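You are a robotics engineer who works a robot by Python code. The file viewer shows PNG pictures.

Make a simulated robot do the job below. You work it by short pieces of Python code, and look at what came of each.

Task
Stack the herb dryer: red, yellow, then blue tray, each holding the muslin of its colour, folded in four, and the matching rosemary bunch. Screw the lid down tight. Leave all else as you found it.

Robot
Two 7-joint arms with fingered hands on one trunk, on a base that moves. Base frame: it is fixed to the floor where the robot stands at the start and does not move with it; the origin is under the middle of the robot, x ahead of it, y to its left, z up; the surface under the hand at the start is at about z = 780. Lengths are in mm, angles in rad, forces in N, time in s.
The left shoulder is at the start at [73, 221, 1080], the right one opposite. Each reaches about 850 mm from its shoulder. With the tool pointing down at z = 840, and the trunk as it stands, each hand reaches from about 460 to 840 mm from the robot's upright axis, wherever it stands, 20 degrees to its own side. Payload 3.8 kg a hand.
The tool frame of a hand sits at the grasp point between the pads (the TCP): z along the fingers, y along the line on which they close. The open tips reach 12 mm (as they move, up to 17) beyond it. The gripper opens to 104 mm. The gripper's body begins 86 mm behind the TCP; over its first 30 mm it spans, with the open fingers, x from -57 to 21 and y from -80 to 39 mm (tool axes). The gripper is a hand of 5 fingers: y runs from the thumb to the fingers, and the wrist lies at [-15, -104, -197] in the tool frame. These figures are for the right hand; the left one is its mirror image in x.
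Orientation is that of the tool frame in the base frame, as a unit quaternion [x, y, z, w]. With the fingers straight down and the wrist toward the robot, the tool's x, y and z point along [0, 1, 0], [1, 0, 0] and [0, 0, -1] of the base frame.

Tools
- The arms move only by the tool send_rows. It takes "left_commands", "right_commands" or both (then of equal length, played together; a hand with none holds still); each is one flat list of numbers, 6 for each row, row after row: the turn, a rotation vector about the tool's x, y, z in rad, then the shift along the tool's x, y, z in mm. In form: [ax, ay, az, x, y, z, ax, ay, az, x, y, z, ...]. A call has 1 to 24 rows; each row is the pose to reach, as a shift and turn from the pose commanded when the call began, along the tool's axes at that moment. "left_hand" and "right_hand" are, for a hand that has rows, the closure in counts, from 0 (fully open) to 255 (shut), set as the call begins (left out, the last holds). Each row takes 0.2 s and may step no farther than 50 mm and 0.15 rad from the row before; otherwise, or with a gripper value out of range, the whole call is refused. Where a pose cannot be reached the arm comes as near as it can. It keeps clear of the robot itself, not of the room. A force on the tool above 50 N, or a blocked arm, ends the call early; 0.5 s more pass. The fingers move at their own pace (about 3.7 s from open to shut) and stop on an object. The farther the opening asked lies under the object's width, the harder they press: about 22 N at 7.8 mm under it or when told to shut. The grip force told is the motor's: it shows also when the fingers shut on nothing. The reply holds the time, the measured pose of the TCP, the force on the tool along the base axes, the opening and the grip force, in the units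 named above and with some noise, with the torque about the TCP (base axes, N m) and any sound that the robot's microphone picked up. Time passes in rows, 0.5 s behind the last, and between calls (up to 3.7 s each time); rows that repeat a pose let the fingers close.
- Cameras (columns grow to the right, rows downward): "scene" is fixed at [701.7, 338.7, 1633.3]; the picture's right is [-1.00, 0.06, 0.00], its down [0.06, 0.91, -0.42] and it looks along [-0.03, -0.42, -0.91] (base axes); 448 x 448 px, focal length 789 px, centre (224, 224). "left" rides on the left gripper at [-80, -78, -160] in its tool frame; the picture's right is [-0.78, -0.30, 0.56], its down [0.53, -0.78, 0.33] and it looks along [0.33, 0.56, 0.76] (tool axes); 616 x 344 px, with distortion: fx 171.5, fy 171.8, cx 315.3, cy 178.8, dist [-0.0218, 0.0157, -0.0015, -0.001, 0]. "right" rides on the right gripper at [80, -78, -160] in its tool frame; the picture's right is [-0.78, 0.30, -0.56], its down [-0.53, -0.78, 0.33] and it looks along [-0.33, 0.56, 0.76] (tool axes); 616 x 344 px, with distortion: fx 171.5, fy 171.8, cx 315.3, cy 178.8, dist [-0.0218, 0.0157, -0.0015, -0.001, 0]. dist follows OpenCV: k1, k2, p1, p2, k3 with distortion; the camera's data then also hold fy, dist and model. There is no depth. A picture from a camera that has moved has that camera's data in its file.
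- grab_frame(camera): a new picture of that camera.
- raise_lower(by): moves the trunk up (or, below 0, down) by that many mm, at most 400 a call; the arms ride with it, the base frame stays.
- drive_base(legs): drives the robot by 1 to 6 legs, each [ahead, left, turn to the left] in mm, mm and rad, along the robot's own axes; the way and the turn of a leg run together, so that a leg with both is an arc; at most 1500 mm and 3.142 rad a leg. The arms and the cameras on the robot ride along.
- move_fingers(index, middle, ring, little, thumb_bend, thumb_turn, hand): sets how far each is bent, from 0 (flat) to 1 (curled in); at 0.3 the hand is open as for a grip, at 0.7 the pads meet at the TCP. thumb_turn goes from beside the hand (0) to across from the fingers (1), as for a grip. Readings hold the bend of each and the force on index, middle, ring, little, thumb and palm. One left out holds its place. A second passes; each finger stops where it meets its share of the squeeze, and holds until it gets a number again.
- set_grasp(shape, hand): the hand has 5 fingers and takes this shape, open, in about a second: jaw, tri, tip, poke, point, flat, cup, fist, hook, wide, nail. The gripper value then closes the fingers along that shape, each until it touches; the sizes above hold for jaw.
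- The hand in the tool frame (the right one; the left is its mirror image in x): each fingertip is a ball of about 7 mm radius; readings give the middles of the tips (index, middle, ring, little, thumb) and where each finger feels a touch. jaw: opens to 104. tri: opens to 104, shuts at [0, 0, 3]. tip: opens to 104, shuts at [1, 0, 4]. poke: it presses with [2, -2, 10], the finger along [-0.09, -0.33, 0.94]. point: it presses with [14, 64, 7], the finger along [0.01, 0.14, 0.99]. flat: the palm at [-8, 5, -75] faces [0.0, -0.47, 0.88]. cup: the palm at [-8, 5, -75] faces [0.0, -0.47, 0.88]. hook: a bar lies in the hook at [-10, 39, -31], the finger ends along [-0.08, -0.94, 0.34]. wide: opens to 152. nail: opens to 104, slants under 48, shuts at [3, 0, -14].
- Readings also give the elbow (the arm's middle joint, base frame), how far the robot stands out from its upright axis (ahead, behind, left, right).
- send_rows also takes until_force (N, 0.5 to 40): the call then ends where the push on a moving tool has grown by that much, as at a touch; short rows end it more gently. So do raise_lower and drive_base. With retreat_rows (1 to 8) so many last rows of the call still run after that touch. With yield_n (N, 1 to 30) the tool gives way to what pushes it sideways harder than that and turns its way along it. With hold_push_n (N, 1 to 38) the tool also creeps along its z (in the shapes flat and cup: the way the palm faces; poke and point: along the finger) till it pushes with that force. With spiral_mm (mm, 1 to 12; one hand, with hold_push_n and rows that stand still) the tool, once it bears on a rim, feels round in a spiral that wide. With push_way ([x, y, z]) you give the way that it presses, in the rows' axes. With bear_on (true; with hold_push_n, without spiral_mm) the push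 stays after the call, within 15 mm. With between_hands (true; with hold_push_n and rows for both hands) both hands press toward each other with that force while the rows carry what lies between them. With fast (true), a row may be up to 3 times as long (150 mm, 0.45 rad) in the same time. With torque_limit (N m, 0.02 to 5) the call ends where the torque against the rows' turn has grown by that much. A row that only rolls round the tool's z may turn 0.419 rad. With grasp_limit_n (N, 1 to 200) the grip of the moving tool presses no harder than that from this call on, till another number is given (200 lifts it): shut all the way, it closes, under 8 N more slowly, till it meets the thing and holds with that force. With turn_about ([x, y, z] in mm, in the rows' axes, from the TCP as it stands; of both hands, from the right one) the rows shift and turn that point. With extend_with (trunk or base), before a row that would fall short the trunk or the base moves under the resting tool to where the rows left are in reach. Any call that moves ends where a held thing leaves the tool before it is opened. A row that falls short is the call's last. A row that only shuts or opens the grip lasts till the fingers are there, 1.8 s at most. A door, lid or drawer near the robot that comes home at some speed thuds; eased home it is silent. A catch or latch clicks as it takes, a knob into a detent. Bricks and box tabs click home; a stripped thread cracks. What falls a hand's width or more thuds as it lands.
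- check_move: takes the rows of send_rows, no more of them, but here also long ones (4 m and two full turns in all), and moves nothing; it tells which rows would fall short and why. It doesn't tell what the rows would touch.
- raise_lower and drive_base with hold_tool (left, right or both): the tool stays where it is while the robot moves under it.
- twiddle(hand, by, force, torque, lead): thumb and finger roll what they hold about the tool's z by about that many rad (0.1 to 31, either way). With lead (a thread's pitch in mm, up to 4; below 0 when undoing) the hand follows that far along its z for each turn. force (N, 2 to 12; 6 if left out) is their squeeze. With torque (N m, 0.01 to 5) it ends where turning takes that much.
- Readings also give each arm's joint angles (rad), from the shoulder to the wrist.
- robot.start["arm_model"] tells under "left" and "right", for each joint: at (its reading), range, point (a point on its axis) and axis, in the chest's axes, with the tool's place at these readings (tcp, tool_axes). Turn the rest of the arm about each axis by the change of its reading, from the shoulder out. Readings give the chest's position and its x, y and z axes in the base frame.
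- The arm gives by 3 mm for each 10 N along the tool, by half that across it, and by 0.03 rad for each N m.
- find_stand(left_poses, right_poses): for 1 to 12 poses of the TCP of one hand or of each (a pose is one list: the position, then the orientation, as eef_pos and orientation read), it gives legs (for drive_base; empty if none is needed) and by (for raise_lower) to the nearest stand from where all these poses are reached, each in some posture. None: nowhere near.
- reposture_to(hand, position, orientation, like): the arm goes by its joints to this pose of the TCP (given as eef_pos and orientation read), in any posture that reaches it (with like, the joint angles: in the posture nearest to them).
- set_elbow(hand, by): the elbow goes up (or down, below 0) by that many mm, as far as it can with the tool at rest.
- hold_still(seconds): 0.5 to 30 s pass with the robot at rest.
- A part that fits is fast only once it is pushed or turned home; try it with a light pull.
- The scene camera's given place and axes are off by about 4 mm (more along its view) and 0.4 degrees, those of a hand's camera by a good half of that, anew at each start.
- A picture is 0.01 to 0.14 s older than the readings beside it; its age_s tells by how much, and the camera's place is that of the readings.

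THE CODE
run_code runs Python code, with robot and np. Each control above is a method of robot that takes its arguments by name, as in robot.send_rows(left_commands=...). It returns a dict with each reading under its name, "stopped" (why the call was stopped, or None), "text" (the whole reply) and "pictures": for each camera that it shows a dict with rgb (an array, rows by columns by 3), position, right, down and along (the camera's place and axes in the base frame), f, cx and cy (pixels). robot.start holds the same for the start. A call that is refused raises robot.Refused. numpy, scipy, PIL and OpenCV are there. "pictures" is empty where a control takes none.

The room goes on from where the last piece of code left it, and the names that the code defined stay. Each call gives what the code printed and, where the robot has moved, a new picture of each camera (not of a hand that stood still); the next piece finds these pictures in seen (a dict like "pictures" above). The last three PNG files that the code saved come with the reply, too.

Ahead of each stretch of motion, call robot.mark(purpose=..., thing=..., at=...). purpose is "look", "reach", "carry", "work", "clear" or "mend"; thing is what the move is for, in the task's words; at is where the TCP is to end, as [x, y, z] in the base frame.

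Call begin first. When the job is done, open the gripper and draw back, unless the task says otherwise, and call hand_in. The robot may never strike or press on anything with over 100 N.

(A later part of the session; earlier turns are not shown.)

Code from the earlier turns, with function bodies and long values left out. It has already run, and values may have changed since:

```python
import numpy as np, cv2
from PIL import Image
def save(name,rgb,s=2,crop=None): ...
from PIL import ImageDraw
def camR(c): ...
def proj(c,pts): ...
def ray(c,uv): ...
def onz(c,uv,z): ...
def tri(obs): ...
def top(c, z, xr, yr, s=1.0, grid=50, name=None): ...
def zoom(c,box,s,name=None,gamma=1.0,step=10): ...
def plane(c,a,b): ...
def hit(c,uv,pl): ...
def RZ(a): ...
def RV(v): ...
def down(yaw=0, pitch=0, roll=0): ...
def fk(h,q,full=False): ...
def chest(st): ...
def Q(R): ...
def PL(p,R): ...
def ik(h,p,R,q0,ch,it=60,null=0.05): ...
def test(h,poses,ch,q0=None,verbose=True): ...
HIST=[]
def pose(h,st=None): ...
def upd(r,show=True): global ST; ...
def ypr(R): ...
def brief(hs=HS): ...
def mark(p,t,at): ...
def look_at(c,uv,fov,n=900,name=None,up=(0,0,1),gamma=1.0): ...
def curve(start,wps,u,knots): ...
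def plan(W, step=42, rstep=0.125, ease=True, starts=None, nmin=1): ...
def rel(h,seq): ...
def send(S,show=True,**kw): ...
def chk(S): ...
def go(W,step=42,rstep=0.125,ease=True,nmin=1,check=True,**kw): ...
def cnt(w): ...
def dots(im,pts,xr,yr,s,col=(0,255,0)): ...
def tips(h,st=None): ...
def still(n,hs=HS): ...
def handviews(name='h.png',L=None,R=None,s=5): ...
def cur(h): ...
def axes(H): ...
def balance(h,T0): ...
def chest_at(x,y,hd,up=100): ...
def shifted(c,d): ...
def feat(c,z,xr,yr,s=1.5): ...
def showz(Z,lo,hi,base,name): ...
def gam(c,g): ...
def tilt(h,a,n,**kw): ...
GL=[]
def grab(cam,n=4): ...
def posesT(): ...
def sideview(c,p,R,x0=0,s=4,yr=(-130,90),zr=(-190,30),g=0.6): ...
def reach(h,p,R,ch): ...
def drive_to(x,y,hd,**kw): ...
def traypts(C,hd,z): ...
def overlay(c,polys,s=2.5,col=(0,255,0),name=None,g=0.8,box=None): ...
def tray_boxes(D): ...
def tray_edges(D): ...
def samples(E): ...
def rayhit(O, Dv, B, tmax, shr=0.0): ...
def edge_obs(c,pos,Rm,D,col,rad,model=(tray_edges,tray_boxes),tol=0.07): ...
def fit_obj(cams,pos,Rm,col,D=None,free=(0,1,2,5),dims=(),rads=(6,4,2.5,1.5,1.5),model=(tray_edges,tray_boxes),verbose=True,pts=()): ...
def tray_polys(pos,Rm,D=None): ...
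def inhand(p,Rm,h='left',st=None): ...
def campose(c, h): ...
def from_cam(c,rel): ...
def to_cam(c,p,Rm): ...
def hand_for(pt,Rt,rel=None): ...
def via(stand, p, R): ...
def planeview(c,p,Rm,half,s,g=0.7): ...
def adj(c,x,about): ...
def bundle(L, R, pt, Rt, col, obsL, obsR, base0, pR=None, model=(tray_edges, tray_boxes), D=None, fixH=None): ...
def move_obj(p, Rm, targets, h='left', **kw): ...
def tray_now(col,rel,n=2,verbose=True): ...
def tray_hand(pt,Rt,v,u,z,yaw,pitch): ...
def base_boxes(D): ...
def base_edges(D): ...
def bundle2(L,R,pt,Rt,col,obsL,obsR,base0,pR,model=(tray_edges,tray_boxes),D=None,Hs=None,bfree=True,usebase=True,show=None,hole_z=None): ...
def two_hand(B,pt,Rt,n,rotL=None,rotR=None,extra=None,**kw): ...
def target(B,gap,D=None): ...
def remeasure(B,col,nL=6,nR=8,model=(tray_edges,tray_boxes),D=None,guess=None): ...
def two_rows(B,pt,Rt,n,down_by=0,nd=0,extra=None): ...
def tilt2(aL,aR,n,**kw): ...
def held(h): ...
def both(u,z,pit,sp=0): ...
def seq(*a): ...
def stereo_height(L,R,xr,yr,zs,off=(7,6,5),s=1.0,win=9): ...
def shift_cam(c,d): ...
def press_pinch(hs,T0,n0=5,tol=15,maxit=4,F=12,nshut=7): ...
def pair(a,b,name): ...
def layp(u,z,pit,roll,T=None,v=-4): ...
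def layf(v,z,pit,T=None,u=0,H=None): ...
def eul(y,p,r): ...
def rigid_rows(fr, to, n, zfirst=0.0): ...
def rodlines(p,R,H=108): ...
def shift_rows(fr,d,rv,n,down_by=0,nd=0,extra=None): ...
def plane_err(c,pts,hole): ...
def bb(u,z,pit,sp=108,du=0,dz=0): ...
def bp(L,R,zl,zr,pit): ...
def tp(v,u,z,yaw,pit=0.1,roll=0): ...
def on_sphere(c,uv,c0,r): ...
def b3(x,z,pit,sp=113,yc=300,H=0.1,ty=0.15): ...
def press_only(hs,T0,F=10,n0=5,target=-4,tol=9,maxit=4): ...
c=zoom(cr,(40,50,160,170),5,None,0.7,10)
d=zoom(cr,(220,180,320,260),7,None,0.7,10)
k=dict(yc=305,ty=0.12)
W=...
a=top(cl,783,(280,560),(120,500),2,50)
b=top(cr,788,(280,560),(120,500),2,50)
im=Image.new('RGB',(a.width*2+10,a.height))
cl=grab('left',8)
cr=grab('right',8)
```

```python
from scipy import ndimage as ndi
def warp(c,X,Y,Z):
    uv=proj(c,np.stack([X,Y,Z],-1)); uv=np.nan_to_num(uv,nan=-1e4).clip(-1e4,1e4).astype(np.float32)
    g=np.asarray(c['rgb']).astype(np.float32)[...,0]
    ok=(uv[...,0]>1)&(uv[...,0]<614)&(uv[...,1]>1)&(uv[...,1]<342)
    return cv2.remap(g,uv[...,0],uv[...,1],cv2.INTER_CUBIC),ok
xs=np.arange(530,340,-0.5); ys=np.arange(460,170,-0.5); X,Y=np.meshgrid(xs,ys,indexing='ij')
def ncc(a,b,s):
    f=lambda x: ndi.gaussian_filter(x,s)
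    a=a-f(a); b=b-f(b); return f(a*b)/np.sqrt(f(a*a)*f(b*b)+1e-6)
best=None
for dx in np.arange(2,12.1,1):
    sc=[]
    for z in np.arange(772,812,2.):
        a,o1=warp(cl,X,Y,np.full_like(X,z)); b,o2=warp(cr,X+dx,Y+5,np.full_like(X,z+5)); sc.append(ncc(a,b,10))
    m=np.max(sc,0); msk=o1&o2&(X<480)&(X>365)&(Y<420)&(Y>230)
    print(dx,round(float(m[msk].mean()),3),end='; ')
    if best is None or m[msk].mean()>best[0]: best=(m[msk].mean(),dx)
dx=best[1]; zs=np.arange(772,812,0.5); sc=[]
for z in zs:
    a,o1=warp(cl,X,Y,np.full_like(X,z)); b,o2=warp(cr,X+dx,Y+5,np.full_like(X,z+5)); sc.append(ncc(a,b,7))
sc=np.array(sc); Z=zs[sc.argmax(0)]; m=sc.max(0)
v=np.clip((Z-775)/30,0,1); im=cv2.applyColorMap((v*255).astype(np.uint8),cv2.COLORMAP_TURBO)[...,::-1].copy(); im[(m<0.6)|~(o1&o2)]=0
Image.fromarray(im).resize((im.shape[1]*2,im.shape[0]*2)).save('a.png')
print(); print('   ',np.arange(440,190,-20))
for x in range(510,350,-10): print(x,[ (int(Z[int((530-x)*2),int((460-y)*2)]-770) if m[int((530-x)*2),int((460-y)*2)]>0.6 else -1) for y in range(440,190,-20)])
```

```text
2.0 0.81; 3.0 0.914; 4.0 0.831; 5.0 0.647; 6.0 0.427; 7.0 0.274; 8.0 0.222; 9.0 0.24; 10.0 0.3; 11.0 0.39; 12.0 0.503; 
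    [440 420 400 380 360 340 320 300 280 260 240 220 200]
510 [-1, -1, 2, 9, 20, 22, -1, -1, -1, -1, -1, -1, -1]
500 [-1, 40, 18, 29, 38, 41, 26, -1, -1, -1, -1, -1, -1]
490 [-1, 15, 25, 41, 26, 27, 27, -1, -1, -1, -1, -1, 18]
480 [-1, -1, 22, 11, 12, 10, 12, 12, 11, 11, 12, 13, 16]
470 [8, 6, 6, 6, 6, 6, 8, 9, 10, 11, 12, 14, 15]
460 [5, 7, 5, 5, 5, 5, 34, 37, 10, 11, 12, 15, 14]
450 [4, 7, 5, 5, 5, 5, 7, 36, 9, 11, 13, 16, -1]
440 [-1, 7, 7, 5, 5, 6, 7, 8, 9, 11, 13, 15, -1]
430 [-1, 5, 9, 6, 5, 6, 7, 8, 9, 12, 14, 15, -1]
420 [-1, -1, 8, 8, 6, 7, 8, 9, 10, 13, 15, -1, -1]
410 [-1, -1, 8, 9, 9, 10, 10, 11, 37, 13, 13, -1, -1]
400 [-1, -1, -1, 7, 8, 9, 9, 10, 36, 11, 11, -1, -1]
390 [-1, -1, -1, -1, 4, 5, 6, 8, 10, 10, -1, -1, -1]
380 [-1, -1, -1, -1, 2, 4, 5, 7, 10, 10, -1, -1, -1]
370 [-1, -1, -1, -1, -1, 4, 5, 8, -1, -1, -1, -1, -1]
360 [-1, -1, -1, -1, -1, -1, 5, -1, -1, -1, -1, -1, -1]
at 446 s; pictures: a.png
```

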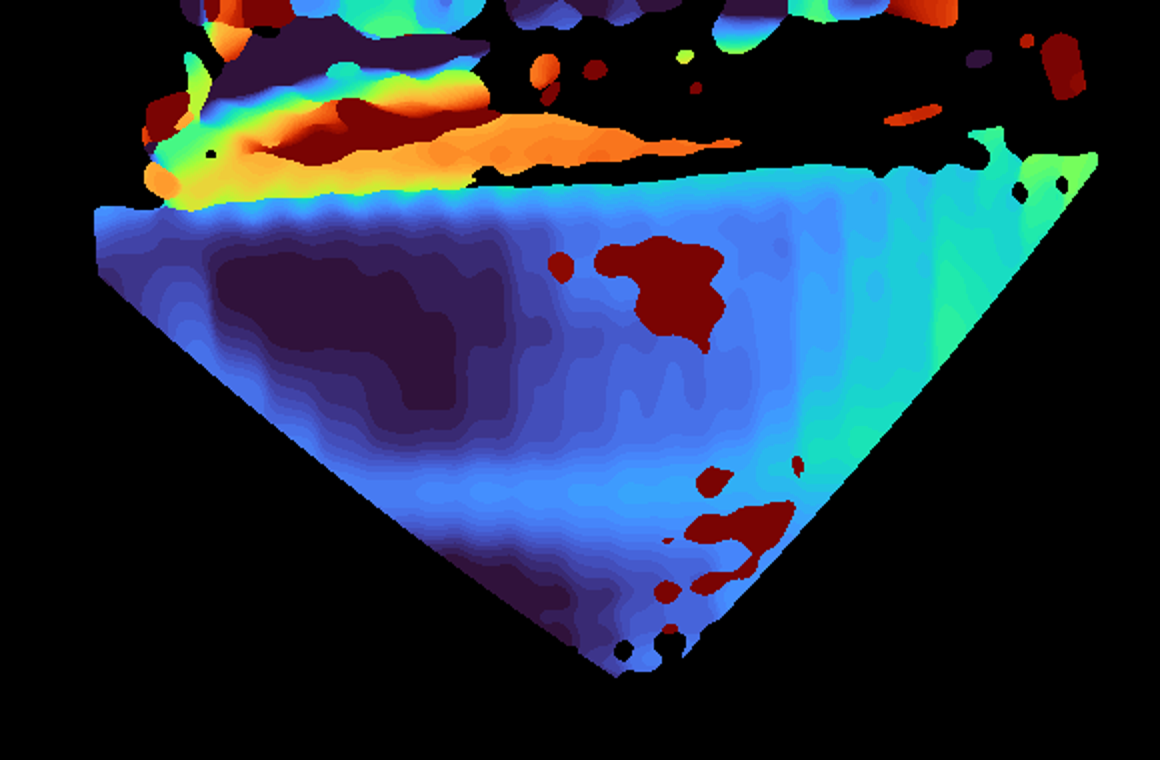

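```python
print(len(GL)); print([(i,c['cam'][0],c['t']) for i,c in enumerate(GL) if c['t'] and c['t']>355])
for r in HIST:
    if r.get('clock') and r['clock']>365 and 'left_eef_pos' in r and 'right_eef_pos' in r:
        print(r['clock'],np.round(r['left_eef_pos']),r['left_grip_width'],np.round(r['right_eef_pos']),r['right_grip_width'],list(r.get('pictures',{}).keys()))
```

```text
213
[(165, 'l', 357.0), (166, 'r', 357.0), (167, 'l', 363.7), (168, 'r', 363.7), (169, 'l', 363.7), (170, 'r', 363.7), (171, 'l', 366.7), (172, 'r', 366.7), (173, 'l', 372.3), (174, 'r', 372.3), (175, 'l', 372.3), (176, 'l', 386.4), (177, 'r', 386.4), (178, 'l', 392.6), (179, 'r', 392.6), (180, 'r', 395.2), (181, 'l', 402.7), (182, 'r', 402.7), (183, 'l', 404.8), (184, 'l', 410.3), (185, 'r', 410.3), (186, 'l', 413.4), (187, 'r', 413.4), (188, 'l', 419.6), (189, 'r', 419.6), (190, 'l', 422.2), (191, 'r', 422.2), (192, 'l', 422.2), (193, 'r', 422.2), (194, 'l', 428.6), (195, 'r', 428.6), (196, 'l', 428.6), (197, 'r', 428.6), (198, 'l', 438.9), (199, 'r', 438.9), (200, 's', 438.9), (201, 'l', 438.9), (202, 'r', 438.9), (203, 'l', 441.4), (204, 'r', 441.4), (205, 'l', 441.4), (206, 'r', 441.4), (207, 'l', 441.4), (208, 'r', 441.4), (209, 'l', 446.3), (210, 'r', 446.3), (211, 'l', 446.3), (212, 'r', 446.3)]
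366.7 [738. 392. 861.] 0.0 [659. 135. 905.] 29.7 []
371.3 [ 520.  393. 1086.] 0.0 [659. 136. 905.] 29.7 []
372.3 [ 520.  393. 1086.] 0.0 [659. 135. 904.] 29.7 []
382.4 [ 315.  424. 1086.] 0.0 [439. 159. 906.] 29.7 []
386.4 [535. 396. 812.] 0.0 [371. 200. 914.] 29.7 []
392.6 [400. 489. 906.] 32.7 [371. 199. 914.] 29.7 []
395.2 [386. 545. 933.] 32.7 [475. 362. 800.] 31.2 []
396.9 [384. 544. 934.] 32.7 [475. 363. 796.] 34.1 []
399.0 [384. 544. 935.] 32.7 [474. 364. 796.] 0.0 []
400.5 [386. 544. 934.] 32.7 [474. 336. 817.] 0.0 []
402.7 [386. 544. 934.] 32.7 [450. 216. 823.] 0.0 []
404.8 [354. 394. 795.] 32.2 [450. 216. 823.] 0.0 []
406.7 [354. 393. 788.] 34.4 [449. 215. 823.] 0.0 []
408.8 [354. 392. 790.] 0.0 [449. 215. 823.] 0.0 []
410.3 [354. 394. 825.] 0.0 [450. 216. 823.] 0.0 []
413.4 [ 535.  428. 1059.] 0.0 [ 563.  207. 1064.] 0.0 []
419.6 [267. 404. 801.] 0.0 [297. 178. 806.] 0.0 []
422.2 [354. 414. 866.] 33.2 [383. 195. 870.] 34.5 []
423.6 [340. 409. 795.] 33.2 [376. 193. 801.] 34.5 []
425.3 [340. 408. 788.] 32.9 [377. 194. 795.] 28.7 []
427.5 [342. 408. 788.] 5.2 [378. 194. 794.] 5.1 []
428.6 [342. 408. 815.] 2.1 [378. 193. 823.] 0.0 []
430.9 [342. 408. 814.] 2.1 [378. 196. 800.] 31.7 []
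432.4 [341. 408. 814.] 2.1 [378. 196. 796.] 35.2 []
433.3 [342. 408. 815.] 2.1 [380. 197. 795.] 30.2 []
434.3 [341. 408. 815.] 2.1 [379. 197. 796.] 27.1 []
434.9 [341. 408. 815.] 2.1 [379. 197. 796.] 27.3 []
435.6 [341. 408. 815.] 2.1 [379. 196. 795.] 27.3 []
437.5 [341. 408. 815.] 2.1 [379. 196. 794.] 9.8 []
438.9 [342. 408. 815.] 2.1 [379. 196. 818.] 6.6 []
441.4 [274. 404. 967.] 0.0 [303. 190. 972.] 3.7 []
446.3 [480. 423. 801.] 0.3 [508. 210. 806.] 3.7 []
at 446 s; pictures: none, as the robot has not moved
```

```python
def sheet(idx,name,s=1.25,cols=2,gamma=0.8):
    ims=[zoom(GL[i],(0,0,616,344),s,None,gamma,100) for i in idx]
    w,h=ims[0].size; rows=(len(ims)+cols-1)//cols; im=Image.new('RGB',(w*cols,h*rows))
    for k,x in enumerate(ims):
        ImageDraw.Draw(x).text((w-120,h-20),f"{idx[k]} t={GL[idx[k]]['t']}",fill=(255,0,0)); im.paste(x,((k%cols)*w,(k//cols)*h))
    im.save(name)
sheet([184,185,186,187,188,189],'a.png'); sheet([173,174,176,177,181,182],'b.png')
```

```text
at 446 s; pictures: a.png, b.png
```

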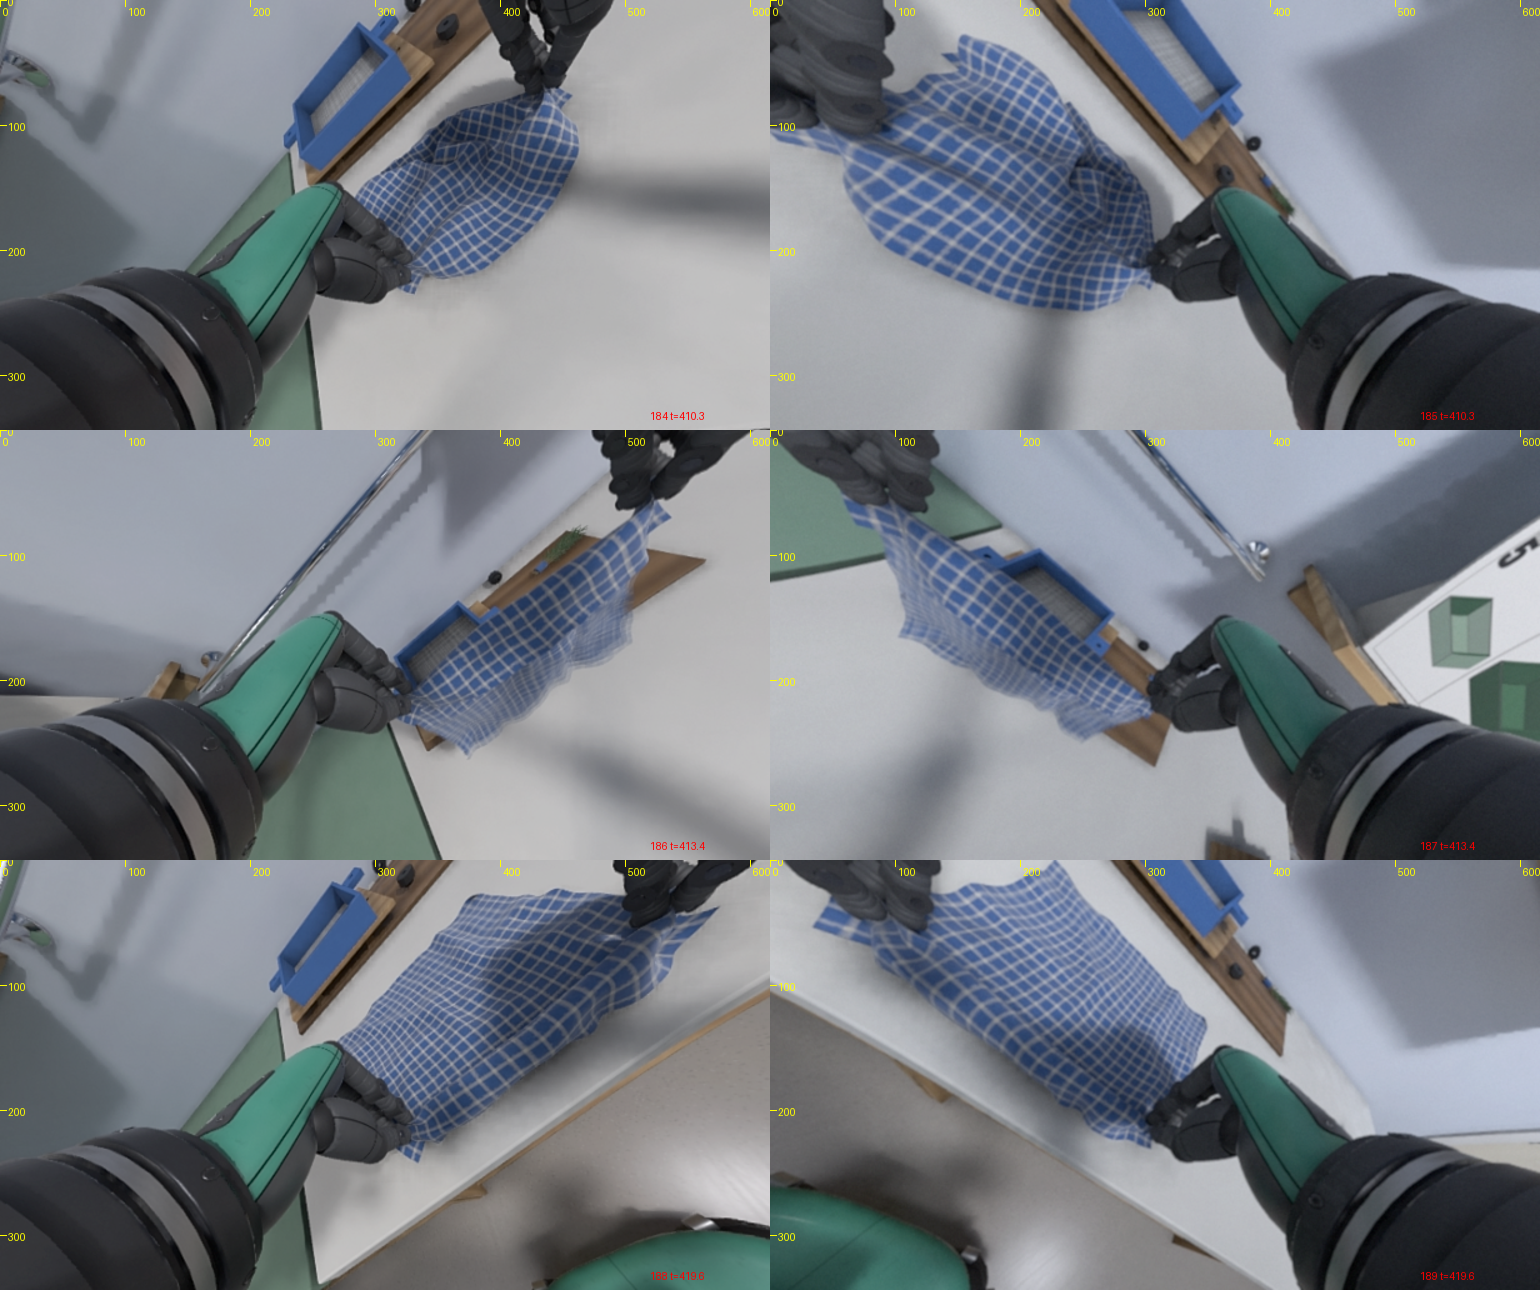

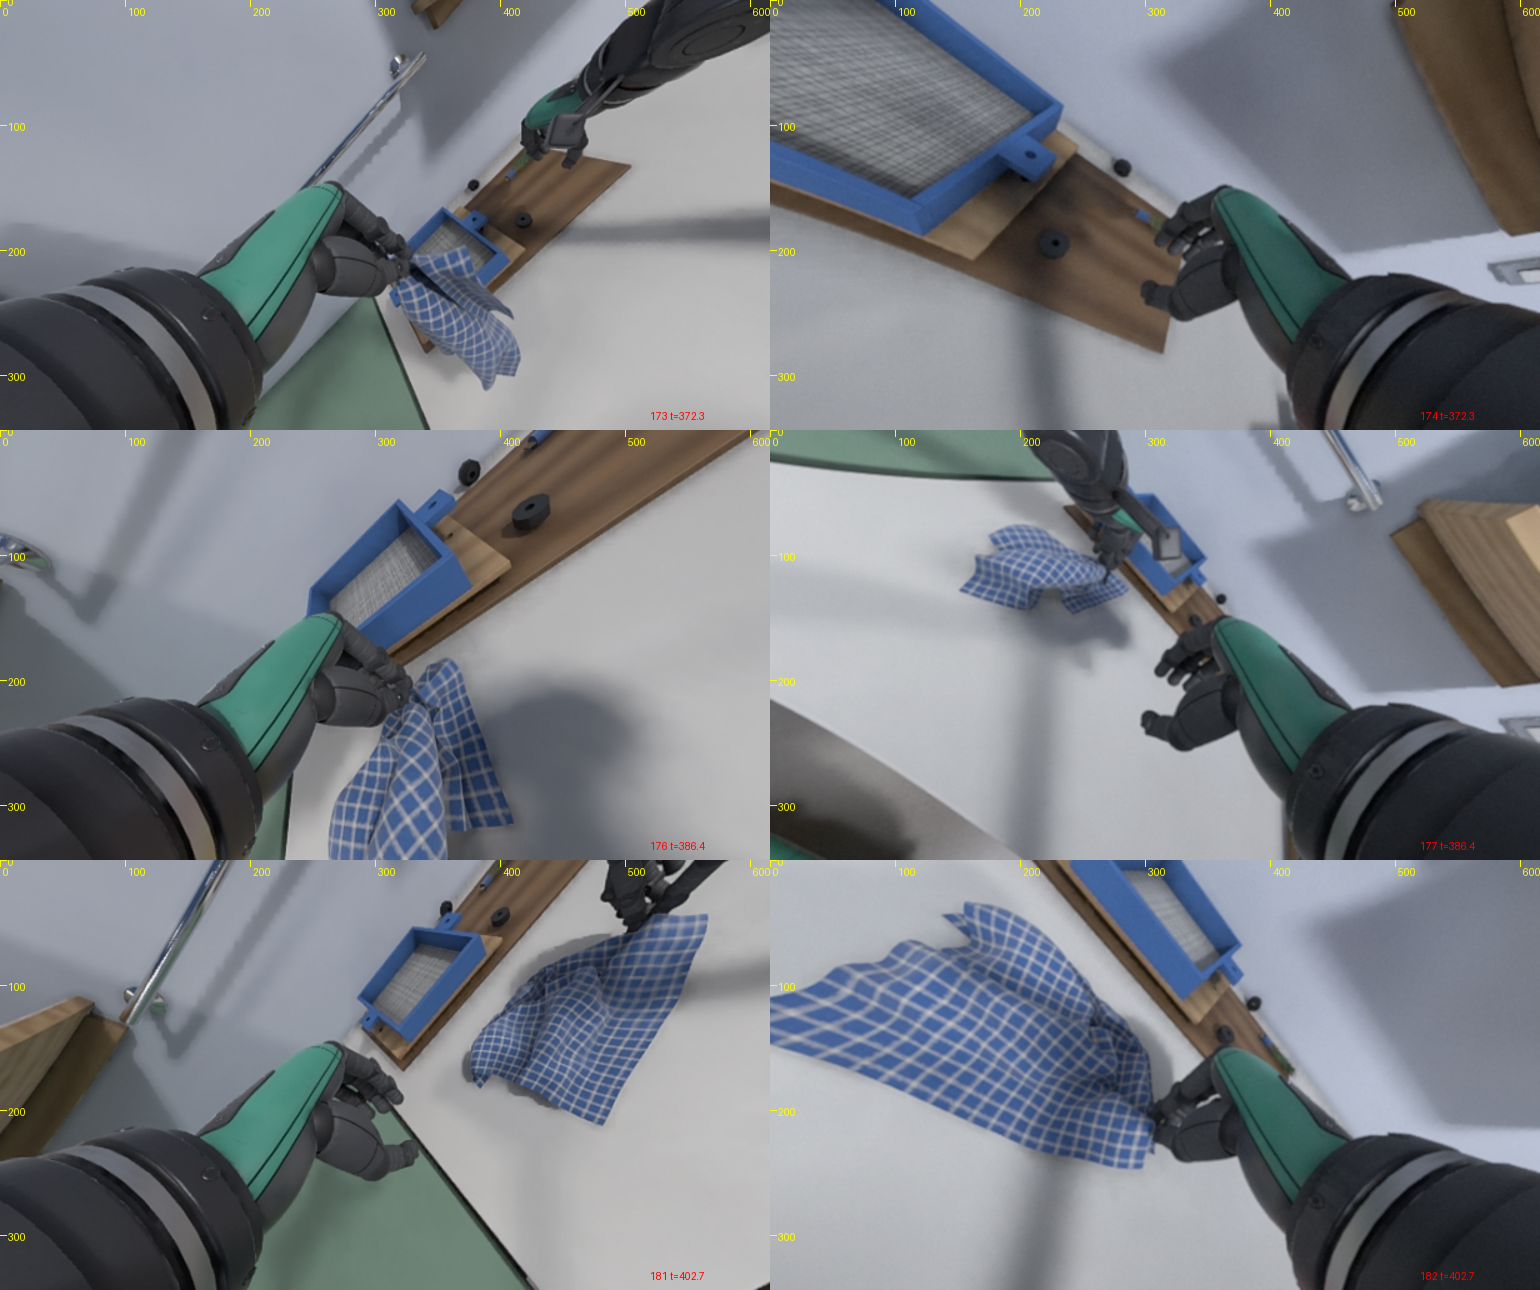

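```python
k=dict(yc=305,ty=0.12)
W=seq(b3(492,45,-0.08,110,**k),b3(500,84,-0.05,110,**k))
mark('mend','blue muslin',W['left'][-1][0])
r=go(W,step=18)
print(held('left'),held('right'))
cl=grab('left',4); cr=grab('right',4)
zoom(cl,(280,0,616,344),3.2,'b.png',0.7,20); zoom(cr,(0,0,336,344),3.2,'c.png',0.7,20)
```

```text
check: every row is in reach
t 447.9 stopped: None base [-186.8, 317.0, 0.101]
  l [488.6 424.3 874.3] [-0.02  -0.052  0.001] F [-0.1, -0.4, 0.8] T [-0.08, 0.01, -0.05] w 0.3 g 22.3 [0.0, 0.0, 0.0, 0.1, 0.0, 0.0] el [118.9, 614.0, 1030.0]
  r [518.2 210.5 878.7] [ 0.22  -0.054 -0.003] F [-0.4, 1.0, -0.1] T [0.0, -0.03, -0.02] w 3.7 g 22.0 [0.0, 0.1, 0.0, 0.0, 0.0, 0.1] el [144.0, 46.0, 983.0]
  >> left joints allow a turn about the tool's z of: [1.047, -1.047]
  >> right joints allow a turn about the tool's z of: [1.396, -1.047]
  >> stops so far: 1, the hardest at 72 N
False True
at 448 s; pictures: scene, right, left, b.png, c.png
```

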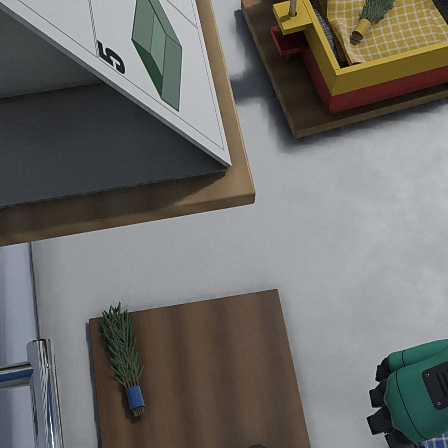

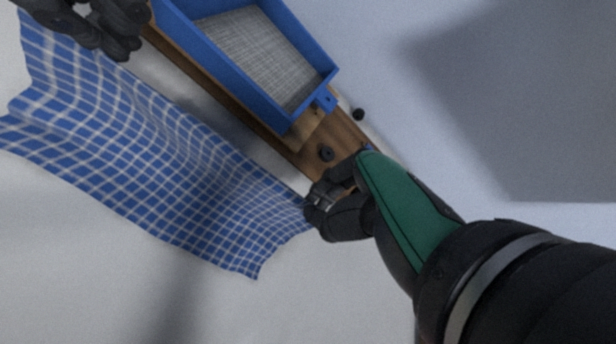

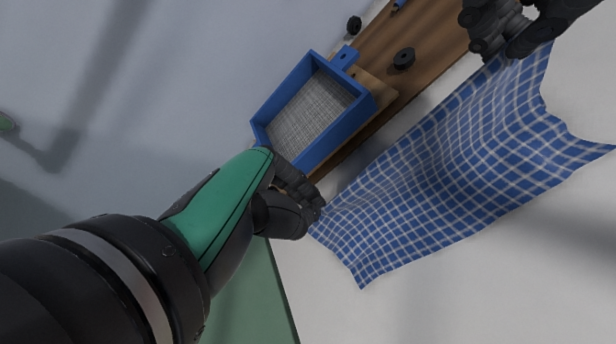

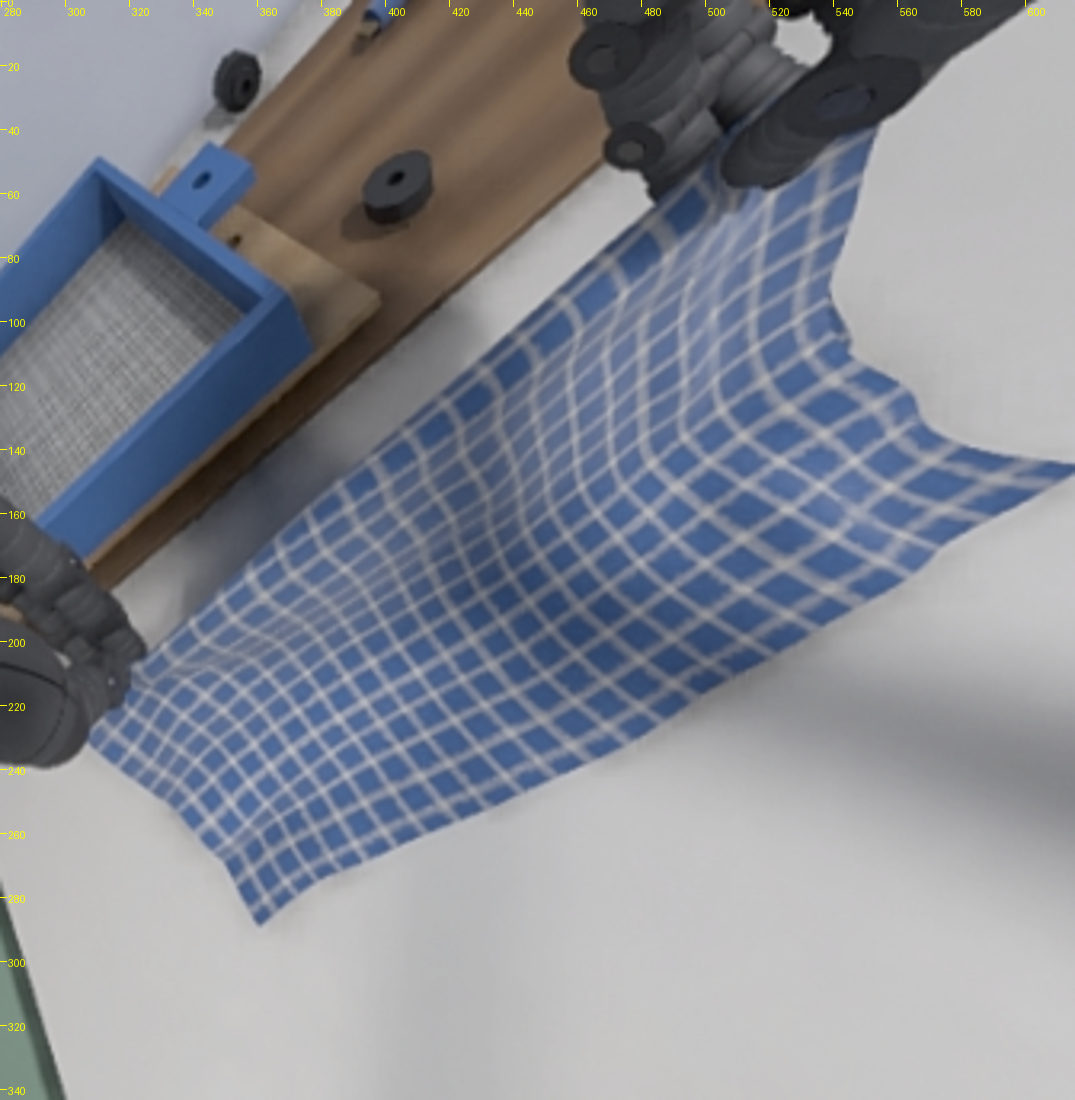

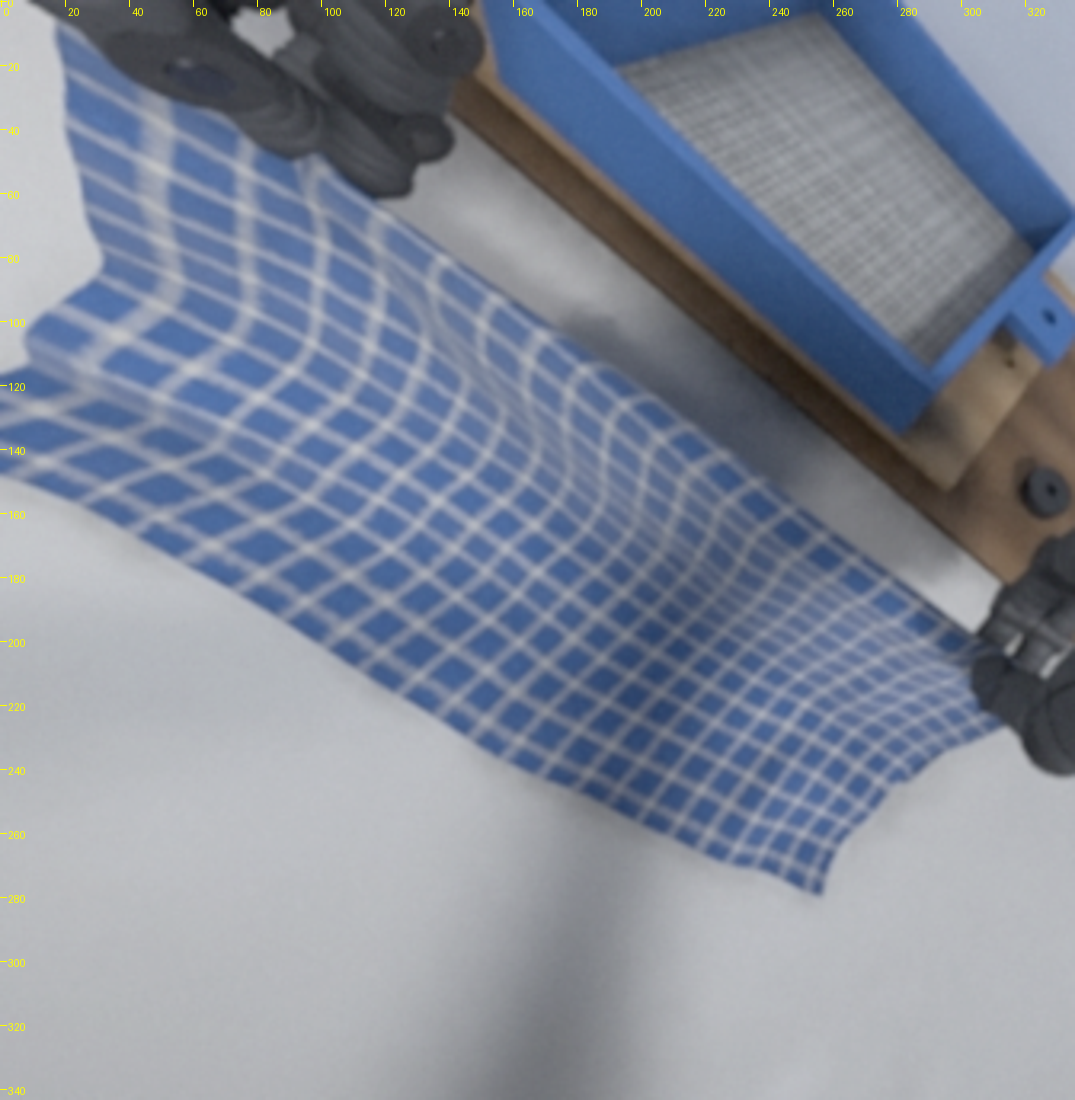

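```python
cl=grab('left',8); cr=grab('right',8)
a=zoom(cl,(300,220,390,300),7.5,None,0.7,10); b=zoom(cl,(500,60,616,180),5.5,None,0.7,10)
c=zoom(cr,(0,50,110,170),5.5,None,0.7,10); d=zoom(cr,(230,210,320,290),7.5,None,0.7,10)
im=Image.new('RGB',(1330,1330)); im.paste(a,(0,0)); im.paste(b,(685,0)); im.paste(c,(0,665)); im.paste(d,(615,665)); im.save('a.png')
print(tri([(cl,(545,108)),(cr,(281,243))]), tri([(cl,(349,268)),(cr,(8,105))]))
print(onz(cl,(360,288),781), onz(cr,(255,278),786), onz(cl,(616,147),781))
cs=grab('scene',4); zoom(cs,(330,330,448,448),6,'b.png',0.7,10)
```

```text
(array([481.9, 196.6, 814.5]), array([2.4, 2.4])) (array([430.5, 438.3, 825.3]), array([4.6, 4.6]))
[400.62457708 453.67834354 781.        ] [436.4275276  189.17467765 786.        ] [431.23739742 179.78794434 781.        ]
at 448 s; pictures: a.png, b.png
```

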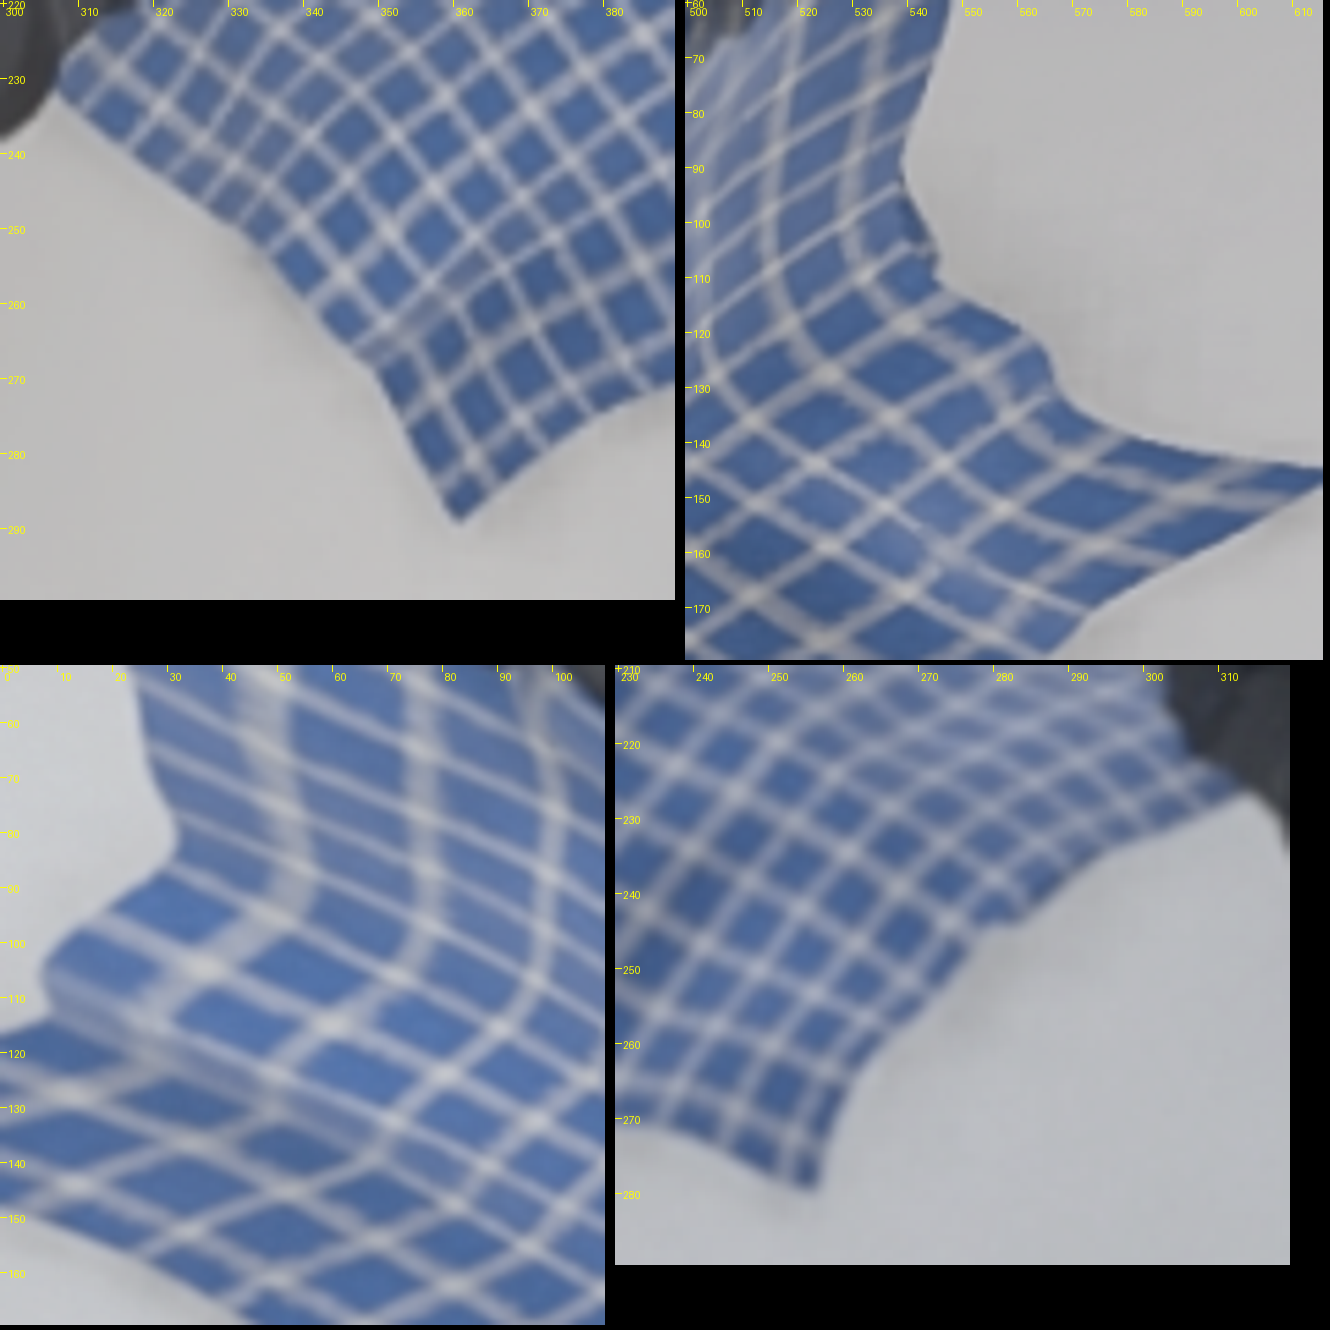

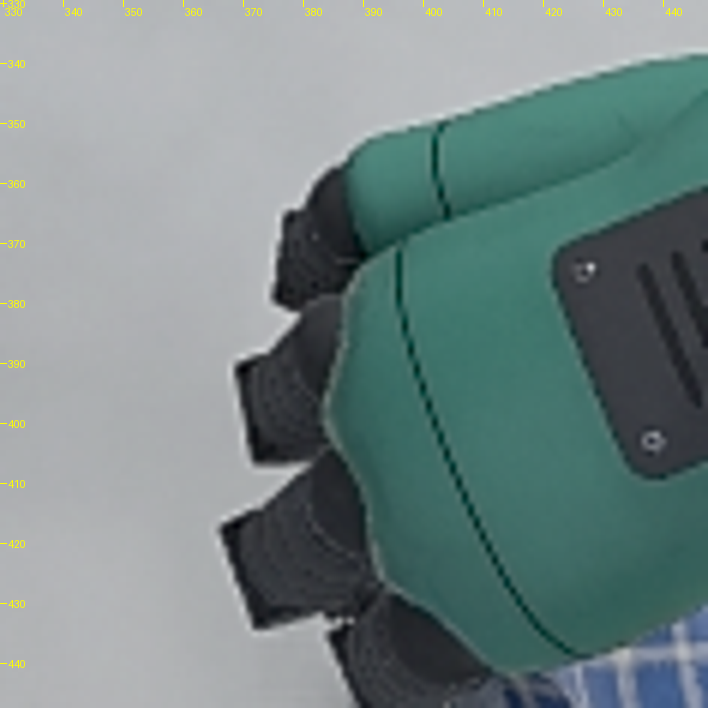

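```python
cl=GL[-3]; cr=GL[-2]; print(cl['cam'],cr['cam'])
def stereo(cl,cr,off,box,zs,s=2.5):
    u,v=np.meshgrid(np.arange(box[0],box[2],0.5),np.arange(box[1],box[3],0.5))
    uv=np.stack([u,v],-1).astype(np.float32)
    K=np.array([[171.5,0,315.3],[0,171.8,178.8],[0,0,1]]); D=np.array([-0.0218,0.0157,-0.0015,-0.001,0])
    n=cv2.undistortPoints(uv.reshape(-1,1,2),K,D).reshape(uv.shape)
    d=n[...,:1]*np.array(cl['right'])+n[...,1:]*np.array(cl['down'])+np.array(cl['along']); o=np.array(cl['position'])
    A=cv2.remap(np.asarray(cl['rgb']).astype(np.float32),uv[...,0],uv[...,1],cv2.INTER_CUBIC); a=A[...,0]; blue=ndi.gaussian_filter(A[...,2]-A[...,0],3)>12
    sc=[];PP=[]
    for z in zs:
        p=o+d*((z-o[2])/d[...,2:]); b,ok=warp(cr,p[...,0]+off[0],p[...,1]+off[1],p[...,2]+off[2]); sc.append(np.where(ok,ncc(a,b,s*2),0)); 
    return np.array(sc),o,d,blue
def sgm(sc,p1=0.02,p2=0.6):
    C=(1-sc).astype(np.float32); T=np.zeros_like(C); n=len(C)
    for ax in (1,2):
        for rev in (False,True):
            Cc=np.moveaxis(C,ax,0); Tt=np.moveaxis(T,ax,0); idx=range(len(Cc))[::-1] if rev else range(len(Cc)); L=None
            for i in idx:
                if L is None: L=Cc[i].copy()
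                else:
                    m=L.min(0); M=np.minimum(L,m+p2*30); M[1:]=np.minimum(M[1:],L[:-1]+p1*5); M[:-1]=np.minimum(M[:-1],L[1:]+p1*5); L=Cc[i]+M-m
                Tt[i]+=L
    return T.argmin(0)
zs=np.arange(768,880,1.0)
sc,o,d,blue=stereo(cl,cr,(3,5,5),(300,40,616,300),zs)
ix=sgm(sc); Z=zs[ix]; m=np.take_along_axis(sc,ix[None],0)[0]
Pp=o+d*((Z[...,None]-o[2])/d[...,2:])
v=np.clip((Z-770)/105,0,1); im=cv2.applyColorMap((v*255).astype(np.uint8),cv2.COLORMAP_TURBO)[...,::-1].copy(); im[(m<0.3)|~blue]=0
Image.fromarray(im).resize((im.shape[1]*2,im.shape[0]*2)).save('a.png')
im=Image.new('RGB',(1500,900),'white'); dr=ImageDraw.Draw(im)
for k,y in enumerate((420,390,350,300,250,210)):
    ok=(m>0.4)&blue&(abs(Pp[...,1]-y)<2); ox,oy=(k%3)*500,(k//3)*450
    for x in range(380,541,20): dr.line([(ox+(x-380)*3,oy),(ox+(x-380)*3,oy+440)],fill=(220,220,220)); dr.text((ox+(x-380)*3,oy+425),str(x),fill='black')
    for z in range(780,881,20): dr.line([(ox,oy+(900-z)*3),(ox+480,oy+(900-z)*3)],fill=(220,220,220)); dr.text((ox,oy+(900-z)*3),str(z),fill='black')
    for p in Pp[ok]: dr.point((ox+(p[0]-380)*3,oy+(900-p[2])*3),fill='blue')
    dr.text((ox+200,oy+10),f'y={y}',fill='red')
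im.save('b.png')
```

```text
left right
at 448 s; pictures: a.png, b.png
```

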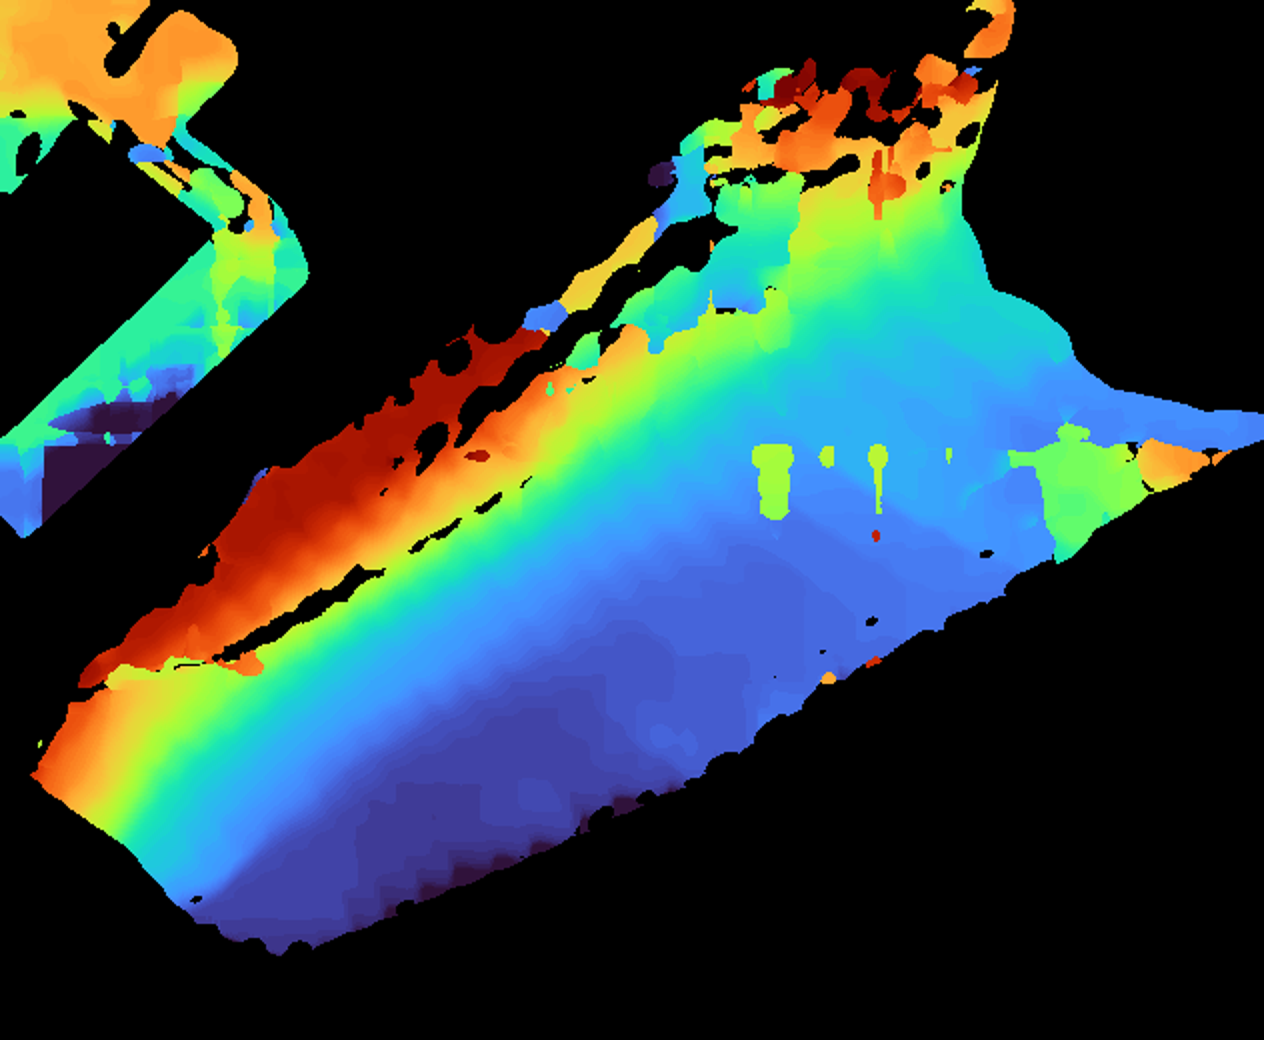

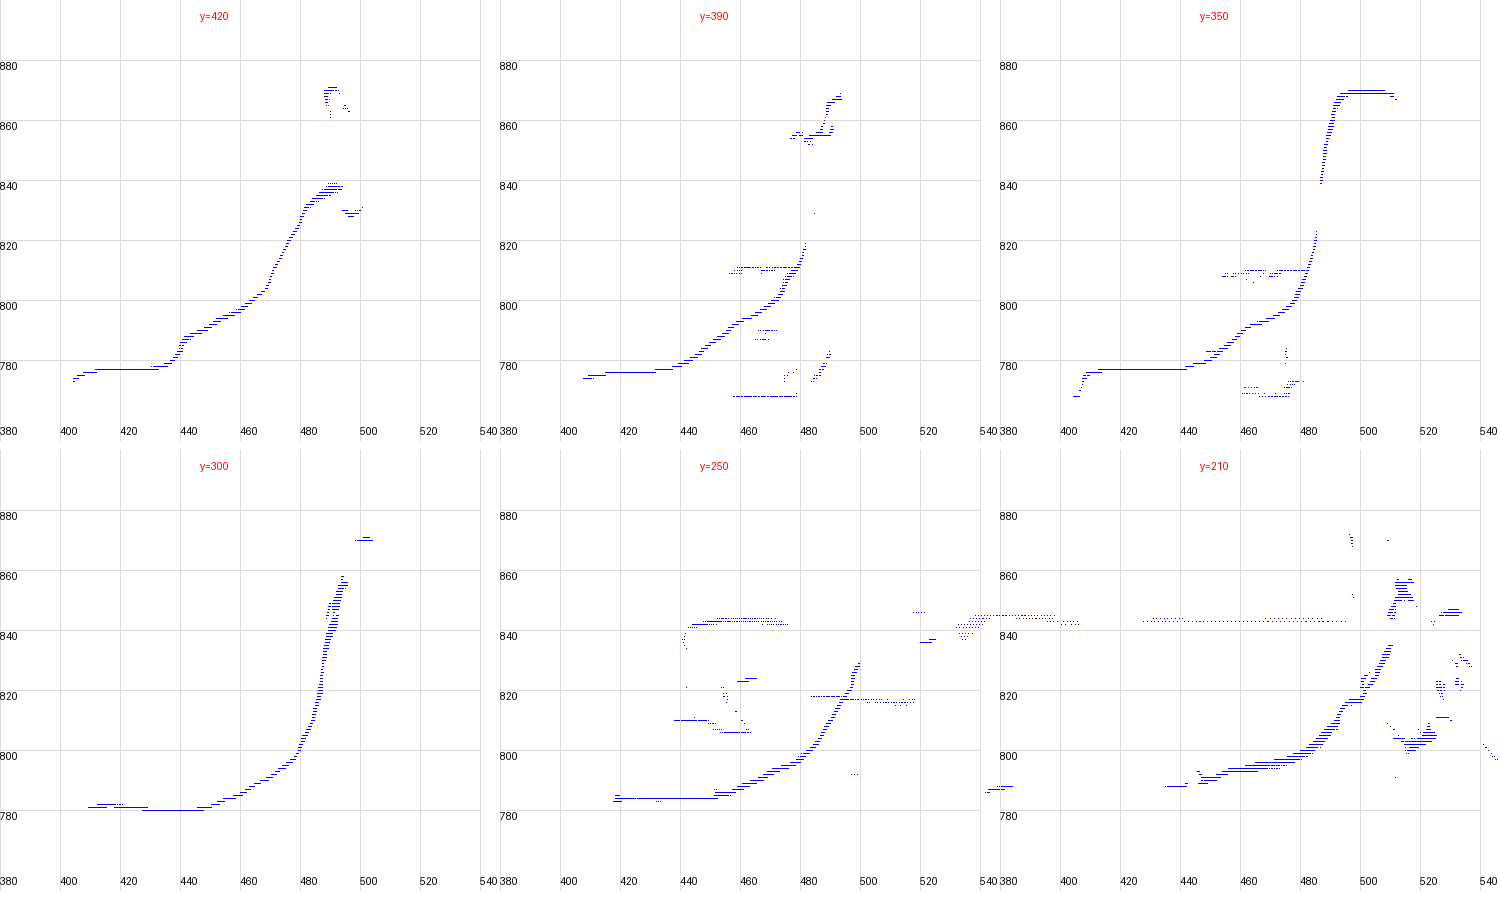

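```python
k=dict(yc=305,ty=0.12)
W=seq(b3(522,98,-0.03,110,**k),b3(532,118,0.0,110,**k),b3(520,160,0.04,110,**k))
mark('mend','blue muslin',W['left'][-1][0])
r=go(W,step=14)
print(held('left'),held('right'))
cl=grab('left',8); cr=grab('right',8)
a=zoom(cl,(300,200,390,280),7.5,None,0.7,10); b=zoom(cl,(460,40,576,160),5.5,None,0.7,10)
c=zoom(cr,(20,30,130,150),5.5,None,0.7,10); d=zoom(cr,(230,190,320,270),7.5,None,0.7,10)
im=Image.new('RGB',(1330,1330)); im.paste(a,(0,0)); im.paste(b,(685,0)); im.paste(c,(0,665)); im.paste(d,(615,665)); im.save('a.png')
```

```text
check: every row is in reach
t 450.2 stopped: None base [-186.8, 317.0, 0.101]
  l [509.1 426.4 949.8] [-0.02   0.038 -0.001] F [0.1, -0.4, 0.8] T [-0.1, 0.06, -0.08] w 0.3 g 21.8 [0.0, 0.0, 0.1, 0.0, 0.0, 0.0] el [126.9, 615.0, 1061.8]
  r [537.8 212.  954.7] [ 0.218  0.041 -0.   ] F [-0.5, 1.2, -0.2] T [0.0, -0.05, -0.02] w 3.7 g 22.4 [0.0, 0.1, 0.1, 0.0, 0.1, 0.1] el [158.8, 46.0, 1013.2]
  >> left joints allow a turn about the tool's z of: [1.047, -1.047]
  >> right joints allow a turn about the tool's z of: [1.396, -1.047]
  >> stops so far: 1, the hardest at 72 N
False True
at 451 s; pictures: scene, right, left, a.png
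```

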